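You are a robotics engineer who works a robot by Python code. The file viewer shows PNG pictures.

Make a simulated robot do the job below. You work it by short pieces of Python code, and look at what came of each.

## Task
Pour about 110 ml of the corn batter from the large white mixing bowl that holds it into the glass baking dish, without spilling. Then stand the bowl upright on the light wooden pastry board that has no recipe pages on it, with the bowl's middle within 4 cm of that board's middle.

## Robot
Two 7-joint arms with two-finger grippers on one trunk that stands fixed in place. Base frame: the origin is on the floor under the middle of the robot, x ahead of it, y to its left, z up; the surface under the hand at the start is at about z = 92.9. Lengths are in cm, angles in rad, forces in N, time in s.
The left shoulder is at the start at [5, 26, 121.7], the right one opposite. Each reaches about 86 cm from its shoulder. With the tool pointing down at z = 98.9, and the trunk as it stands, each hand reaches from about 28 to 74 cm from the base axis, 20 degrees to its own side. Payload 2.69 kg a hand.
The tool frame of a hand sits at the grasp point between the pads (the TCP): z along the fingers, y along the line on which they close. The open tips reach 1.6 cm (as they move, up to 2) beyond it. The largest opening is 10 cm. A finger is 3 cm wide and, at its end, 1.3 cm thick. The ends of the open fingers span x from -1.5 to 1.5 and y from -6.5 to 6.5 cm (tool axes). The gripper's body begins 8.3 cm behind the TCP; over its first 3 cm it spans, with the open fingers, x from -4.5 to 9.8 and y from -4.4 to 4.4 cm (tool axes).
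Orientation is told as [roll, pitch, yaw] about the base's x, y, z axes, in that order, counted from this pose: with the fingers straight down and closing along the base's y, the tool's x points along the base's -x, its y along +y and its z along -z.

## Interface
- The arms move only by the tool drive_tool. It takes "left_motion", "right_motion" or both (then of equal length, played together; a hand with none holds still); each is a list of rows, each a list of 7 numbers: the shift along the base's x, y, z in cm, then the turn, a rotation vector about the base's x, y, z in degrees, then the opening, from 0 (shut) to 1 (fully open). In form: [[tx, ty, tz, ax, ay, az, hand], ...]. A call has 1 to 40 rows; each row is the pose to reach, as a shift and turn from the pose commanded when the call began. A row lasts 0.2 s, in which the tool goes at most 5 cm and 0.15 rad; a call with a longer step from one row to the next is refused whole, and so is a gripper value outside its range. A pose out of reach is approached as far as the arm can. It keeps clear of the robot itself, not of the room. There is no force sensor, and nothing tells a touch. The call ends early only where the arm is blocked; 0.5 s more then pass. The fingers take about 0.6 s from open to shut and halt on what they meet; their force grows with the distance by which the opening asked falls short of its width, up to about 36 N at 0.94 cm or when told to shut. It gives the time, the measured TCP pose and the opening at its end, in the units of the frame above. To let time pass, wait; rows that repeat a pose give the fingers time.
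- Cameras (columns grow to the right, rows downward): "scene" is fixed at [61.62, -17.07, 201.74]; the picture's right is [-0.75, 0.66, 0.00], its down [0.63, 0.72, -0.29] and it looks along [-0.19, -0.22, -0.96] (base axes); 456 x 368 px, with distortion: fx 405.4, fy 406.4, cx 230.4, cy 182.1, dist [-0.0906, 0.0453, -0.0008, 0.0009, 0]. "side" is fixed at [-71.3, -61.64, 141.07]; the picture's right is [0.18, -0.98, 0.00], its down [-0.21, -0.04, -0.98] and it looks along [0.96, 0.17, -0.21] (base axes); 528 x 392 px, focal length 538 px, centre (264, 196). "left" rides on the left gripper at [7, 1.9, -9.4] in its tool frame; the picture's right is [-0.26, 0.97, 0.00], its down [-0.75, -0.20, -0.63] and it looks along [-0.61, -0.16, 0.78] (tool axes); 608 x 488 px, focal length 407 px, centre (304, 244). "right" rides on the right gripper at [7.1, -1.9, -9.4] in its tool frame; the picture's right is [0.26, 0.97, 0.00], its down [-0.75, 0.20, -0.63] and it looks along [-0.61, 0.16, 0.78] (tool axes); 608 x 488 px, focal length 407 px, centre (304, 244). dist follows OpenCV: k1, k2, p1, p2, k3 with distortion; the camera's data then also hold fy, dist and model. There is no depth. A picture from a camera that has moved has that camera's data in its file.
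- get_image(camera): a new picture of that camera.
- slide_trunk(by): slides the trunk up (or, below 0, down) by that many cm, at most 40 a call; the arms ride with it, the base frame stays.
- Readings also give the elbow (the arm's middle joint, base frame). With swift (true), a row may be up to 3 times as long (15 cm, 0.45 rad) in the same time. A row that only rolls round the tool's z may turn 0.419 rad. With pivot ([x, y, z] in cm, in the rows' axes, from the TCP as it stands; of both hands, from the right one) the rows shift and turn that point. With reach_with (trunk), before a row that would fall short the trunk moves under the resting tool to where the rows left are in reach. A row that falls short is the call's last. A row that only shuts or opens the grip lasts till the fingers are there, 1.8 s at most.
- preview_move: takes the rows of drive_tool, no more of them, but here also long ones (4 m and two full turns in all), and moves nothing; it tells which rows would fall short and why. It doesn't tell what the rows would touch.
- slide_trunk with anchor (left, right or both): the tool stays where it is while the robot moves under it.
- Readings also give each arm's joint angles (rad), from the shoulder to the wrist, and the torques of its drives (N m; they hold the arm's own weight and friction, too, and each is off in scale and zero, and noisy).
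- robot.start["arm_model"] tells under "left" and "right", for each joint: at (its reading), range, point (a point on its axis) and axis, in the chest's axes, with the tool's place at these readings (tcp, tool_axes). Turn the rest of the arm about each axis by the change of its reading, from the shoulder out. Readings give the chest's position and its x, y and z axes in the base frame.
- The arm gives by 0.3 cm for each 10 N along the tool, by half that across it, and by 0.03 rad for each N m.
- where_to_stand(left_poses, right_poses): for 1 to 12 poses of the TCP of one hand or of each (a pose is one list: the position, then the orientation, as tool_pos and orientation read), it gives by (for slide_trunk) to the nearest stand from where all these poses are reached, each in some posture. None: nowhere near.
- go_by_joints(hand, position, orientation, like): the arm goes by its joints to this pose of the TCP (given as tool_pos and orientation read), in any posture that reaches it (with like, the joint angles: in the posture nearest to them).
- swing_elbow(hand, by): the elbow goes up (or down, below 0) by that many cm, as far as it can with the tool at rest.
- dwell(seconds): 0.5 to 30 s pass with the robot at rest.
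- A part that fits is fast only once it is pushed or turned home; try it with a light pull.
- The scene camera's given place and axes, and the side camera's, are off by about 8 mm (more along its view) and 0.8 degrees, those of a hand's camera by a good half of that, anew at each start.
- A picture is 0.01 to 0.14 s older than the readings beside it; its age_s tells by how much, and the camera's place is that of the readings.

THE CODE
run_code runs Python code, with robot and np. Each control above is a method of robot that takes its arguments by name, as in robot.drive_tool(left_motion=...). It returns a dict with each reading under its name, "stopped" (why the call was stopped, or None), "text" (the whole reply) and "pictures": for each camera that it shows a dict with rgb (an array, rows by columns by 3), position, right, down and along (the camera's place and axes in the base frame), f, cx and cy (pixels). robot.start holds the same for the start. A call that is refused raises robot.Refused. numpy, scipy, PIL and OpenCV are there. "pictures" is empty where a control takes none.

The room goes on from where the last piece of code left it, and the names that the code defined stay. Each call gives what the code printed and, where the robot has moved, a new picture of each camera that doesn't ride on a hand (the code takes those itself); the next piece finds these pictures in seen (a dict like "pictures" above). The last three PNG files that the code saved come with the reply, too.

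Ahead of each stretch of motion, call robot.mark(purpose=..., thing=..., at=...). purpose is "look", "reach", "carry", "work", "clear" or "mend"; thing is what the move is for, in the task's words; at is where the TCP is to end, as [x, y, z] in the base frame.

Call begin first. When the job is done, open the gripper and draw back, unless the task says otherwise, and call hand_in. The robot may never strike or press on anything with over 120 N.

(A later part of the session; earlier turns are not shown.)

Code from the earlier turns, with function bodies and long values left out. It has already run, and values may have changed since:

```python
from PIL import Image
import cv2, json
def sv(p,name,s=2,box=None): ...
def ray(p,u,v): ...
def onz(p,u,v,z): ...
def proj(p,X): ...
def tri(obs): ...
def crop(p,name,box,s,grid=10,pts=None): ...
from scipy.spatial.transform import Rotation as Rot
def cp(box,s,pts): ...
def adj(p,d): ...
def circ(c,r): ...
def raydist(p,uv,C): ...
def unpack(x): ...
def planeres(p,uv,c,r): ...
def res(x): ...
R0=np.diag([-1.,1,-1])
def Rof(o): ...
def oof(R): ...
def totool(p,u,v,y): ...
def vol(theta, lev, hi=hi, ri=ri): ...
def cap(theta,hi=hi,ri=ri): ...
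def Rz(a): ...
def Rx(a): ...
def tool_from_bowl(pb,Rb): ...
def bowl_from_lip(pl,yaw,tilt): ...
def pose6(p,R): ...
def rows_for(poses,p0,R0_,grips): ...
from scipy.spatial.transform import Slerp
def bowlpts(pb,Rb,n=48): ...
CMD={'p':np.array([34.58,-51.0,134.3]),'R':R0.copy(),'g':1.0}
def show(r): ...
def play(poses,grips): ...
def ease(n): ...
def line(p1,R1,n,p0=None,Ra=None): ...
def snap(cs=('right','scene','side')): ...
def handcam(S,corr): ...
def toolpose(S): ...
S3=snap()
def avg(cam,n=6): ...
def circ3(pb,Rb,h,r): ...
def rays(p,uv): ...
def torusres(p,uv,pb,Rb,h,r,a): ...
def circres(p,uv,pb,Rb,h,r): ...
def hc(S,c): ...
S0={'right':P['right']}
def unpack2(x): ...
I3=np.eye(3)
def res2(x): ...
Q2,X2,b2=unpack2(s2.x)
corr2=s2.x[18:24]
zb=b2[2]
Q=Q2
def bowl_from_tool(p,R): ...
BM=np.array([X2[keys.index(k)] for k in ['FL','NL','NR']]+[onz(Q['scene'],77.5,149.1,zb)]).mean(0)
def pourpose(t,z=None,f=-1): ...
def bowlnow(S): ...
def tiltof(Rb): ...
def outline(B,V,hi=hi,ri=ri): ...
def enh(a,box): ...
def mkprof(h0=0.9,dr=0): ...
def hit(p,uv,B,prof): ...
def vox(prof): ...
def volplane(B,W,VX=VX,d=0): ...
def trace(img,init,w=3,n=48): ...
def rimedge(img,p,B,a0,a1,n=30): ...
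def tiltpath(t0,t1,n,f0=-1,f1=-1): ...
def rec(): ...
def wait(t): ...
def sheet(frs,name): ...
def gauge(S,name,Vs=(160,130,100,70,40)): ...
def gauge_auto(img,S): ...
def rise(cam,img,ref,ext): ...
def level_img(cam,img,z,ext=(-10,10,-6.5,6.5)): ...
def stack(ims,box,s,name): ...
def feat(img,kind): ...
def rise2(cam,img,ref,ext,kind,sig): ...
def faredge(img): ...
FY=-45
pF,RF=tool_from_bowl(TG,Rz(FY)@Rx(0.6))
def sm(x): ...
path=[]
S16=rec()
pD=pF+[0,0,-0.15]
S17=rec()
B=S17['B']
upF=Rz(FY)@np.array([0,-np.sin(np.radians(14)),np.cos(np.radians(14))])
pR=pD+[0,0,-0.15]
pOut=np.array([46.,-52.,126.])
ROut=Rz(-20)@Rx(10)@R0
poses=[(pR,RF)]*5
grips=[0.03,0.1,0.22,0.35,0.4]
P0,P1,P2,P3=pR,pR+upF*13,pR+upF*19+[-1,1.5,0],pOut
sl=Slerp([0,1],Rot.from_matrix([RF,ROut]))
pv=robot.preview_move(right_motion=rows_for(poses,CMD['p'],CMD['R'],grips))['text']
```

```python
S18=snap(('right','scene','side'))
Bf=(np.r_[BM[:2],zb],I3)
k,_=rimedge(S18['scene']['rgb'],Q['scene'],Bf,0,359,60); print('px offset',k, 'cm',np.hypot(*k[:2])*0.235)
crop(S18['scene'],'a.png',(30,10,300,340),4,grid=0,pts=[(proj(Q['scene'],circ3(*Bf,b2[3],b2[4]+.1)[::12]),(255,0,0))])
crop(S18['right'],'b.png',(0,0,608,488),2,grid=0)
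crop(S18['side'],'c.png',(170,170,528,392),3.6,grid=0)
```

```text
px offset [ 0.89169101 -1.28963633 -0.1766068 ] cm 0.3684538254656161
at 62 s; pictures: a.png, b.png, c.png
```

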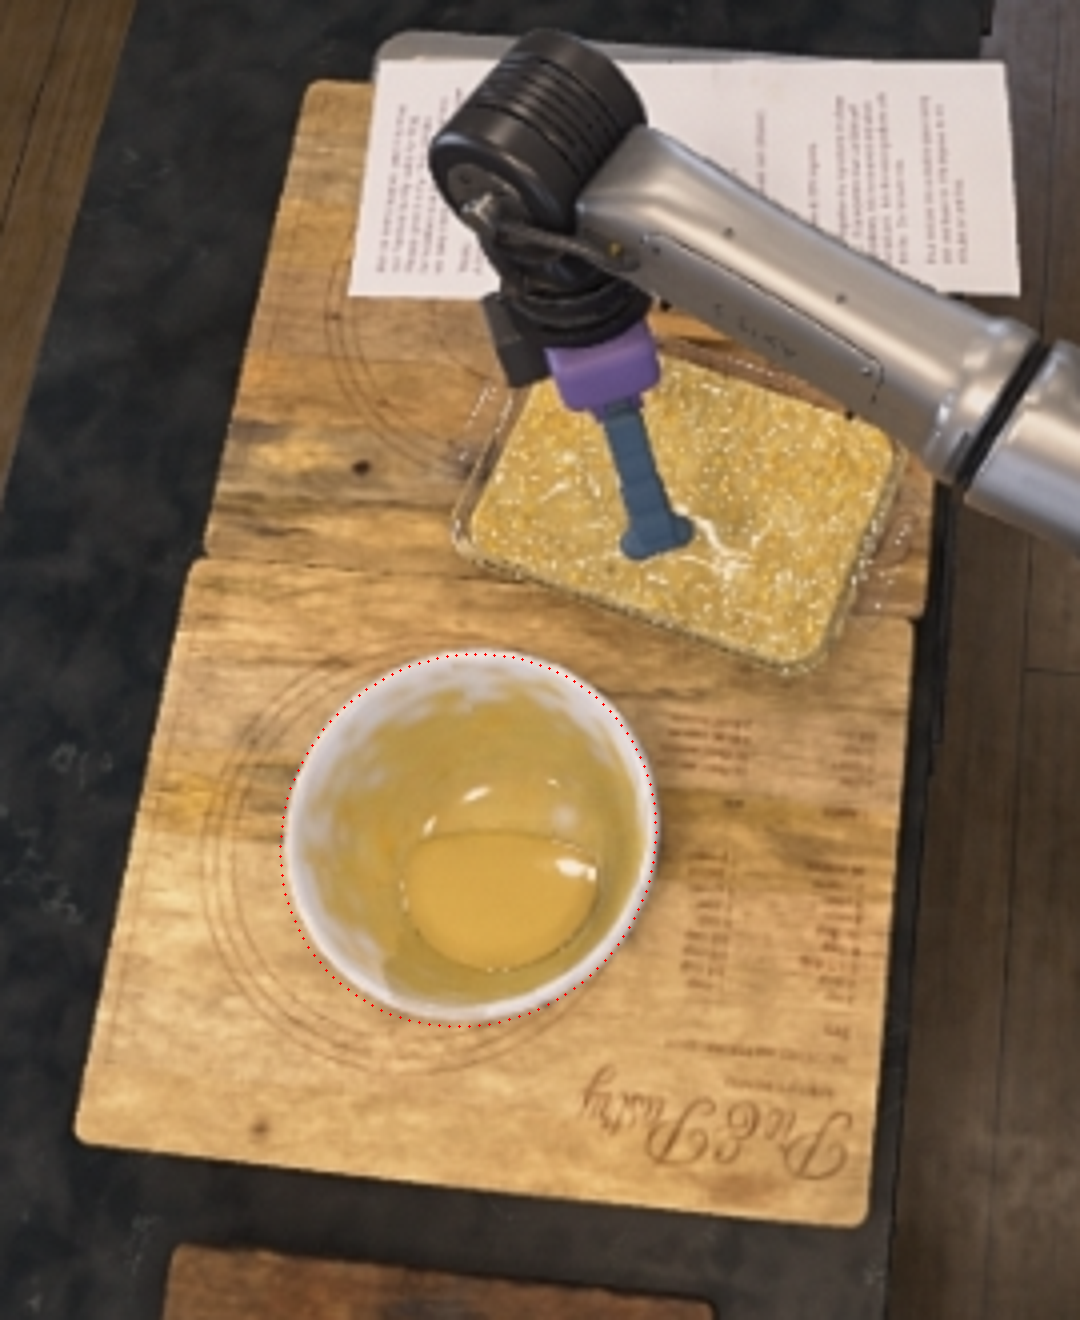

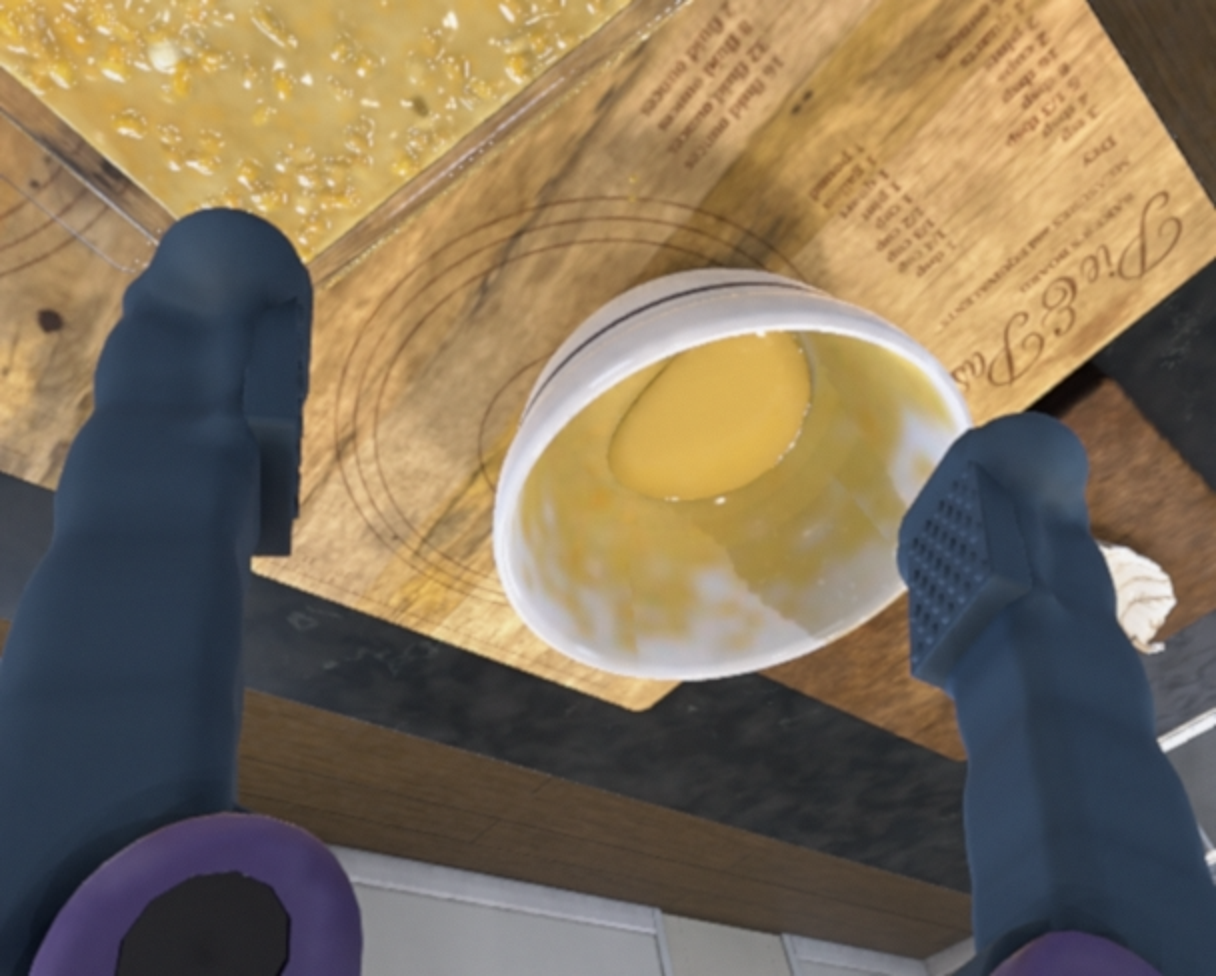

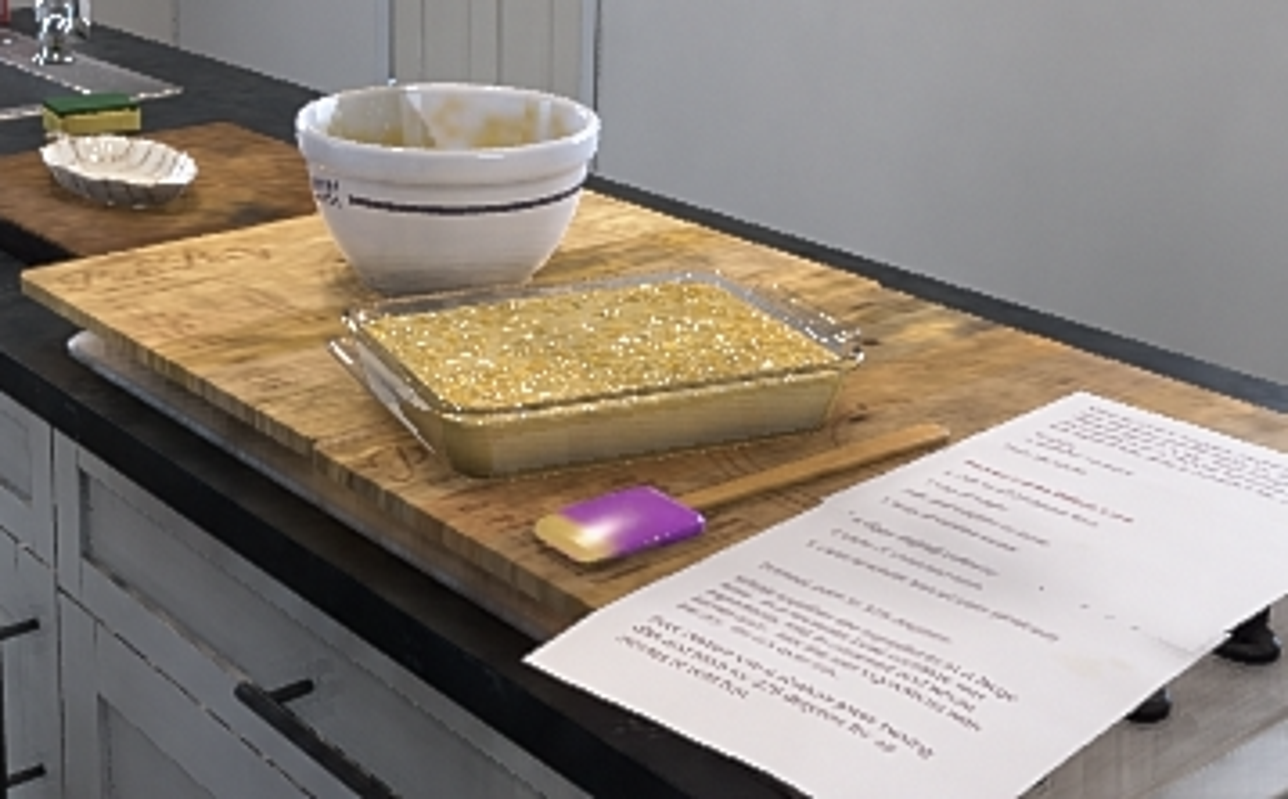

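```python
h=hc(S18,corr2); sp=onz(h,316.5,94,zb); print(sp)
ims=[]
for S in [S0,S3,S18]:
    c=hc(S,corr2); a,b_=np.meshgrid(np.arange(-5,5,.025),np.arange(-5,5,.025)); q=proj(c,np.c_[sp[0]+a.ravel(),sp[1]+b_.ravel(),np.full(a.size,zb)])
    ims.append(cv2.remap(S['right']['rgb'],q[:,0].reshape(a.shape).astype(np.float32),q[:,1].reshape(a.shape).astype(np.float32),cv2.INTER_CUBIC))
Image.fromarray(np.hstack(ims)).save('a.png')
```

```text
[ 53.35075065 -46.65900926  97.87090499]
at 62 s; pictures: a.png
```

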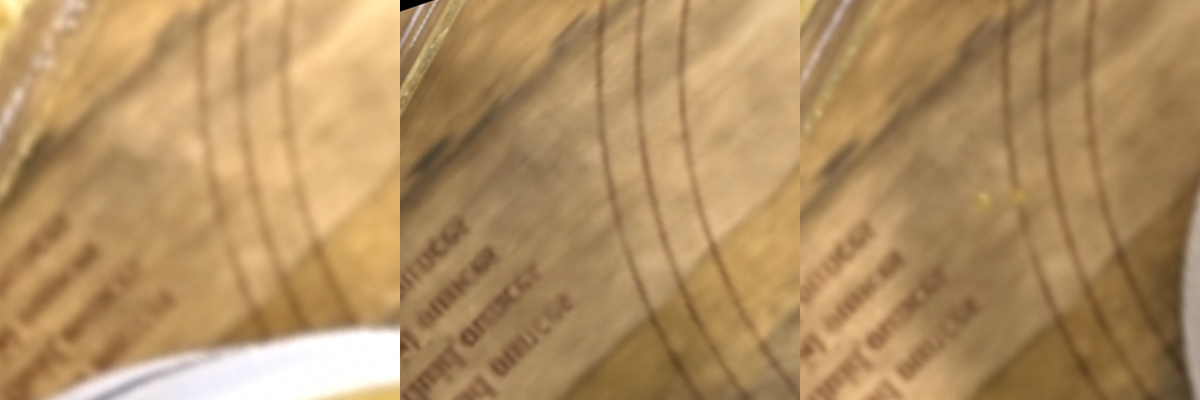

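Request:
hand_in()

```text
Handed in.
```

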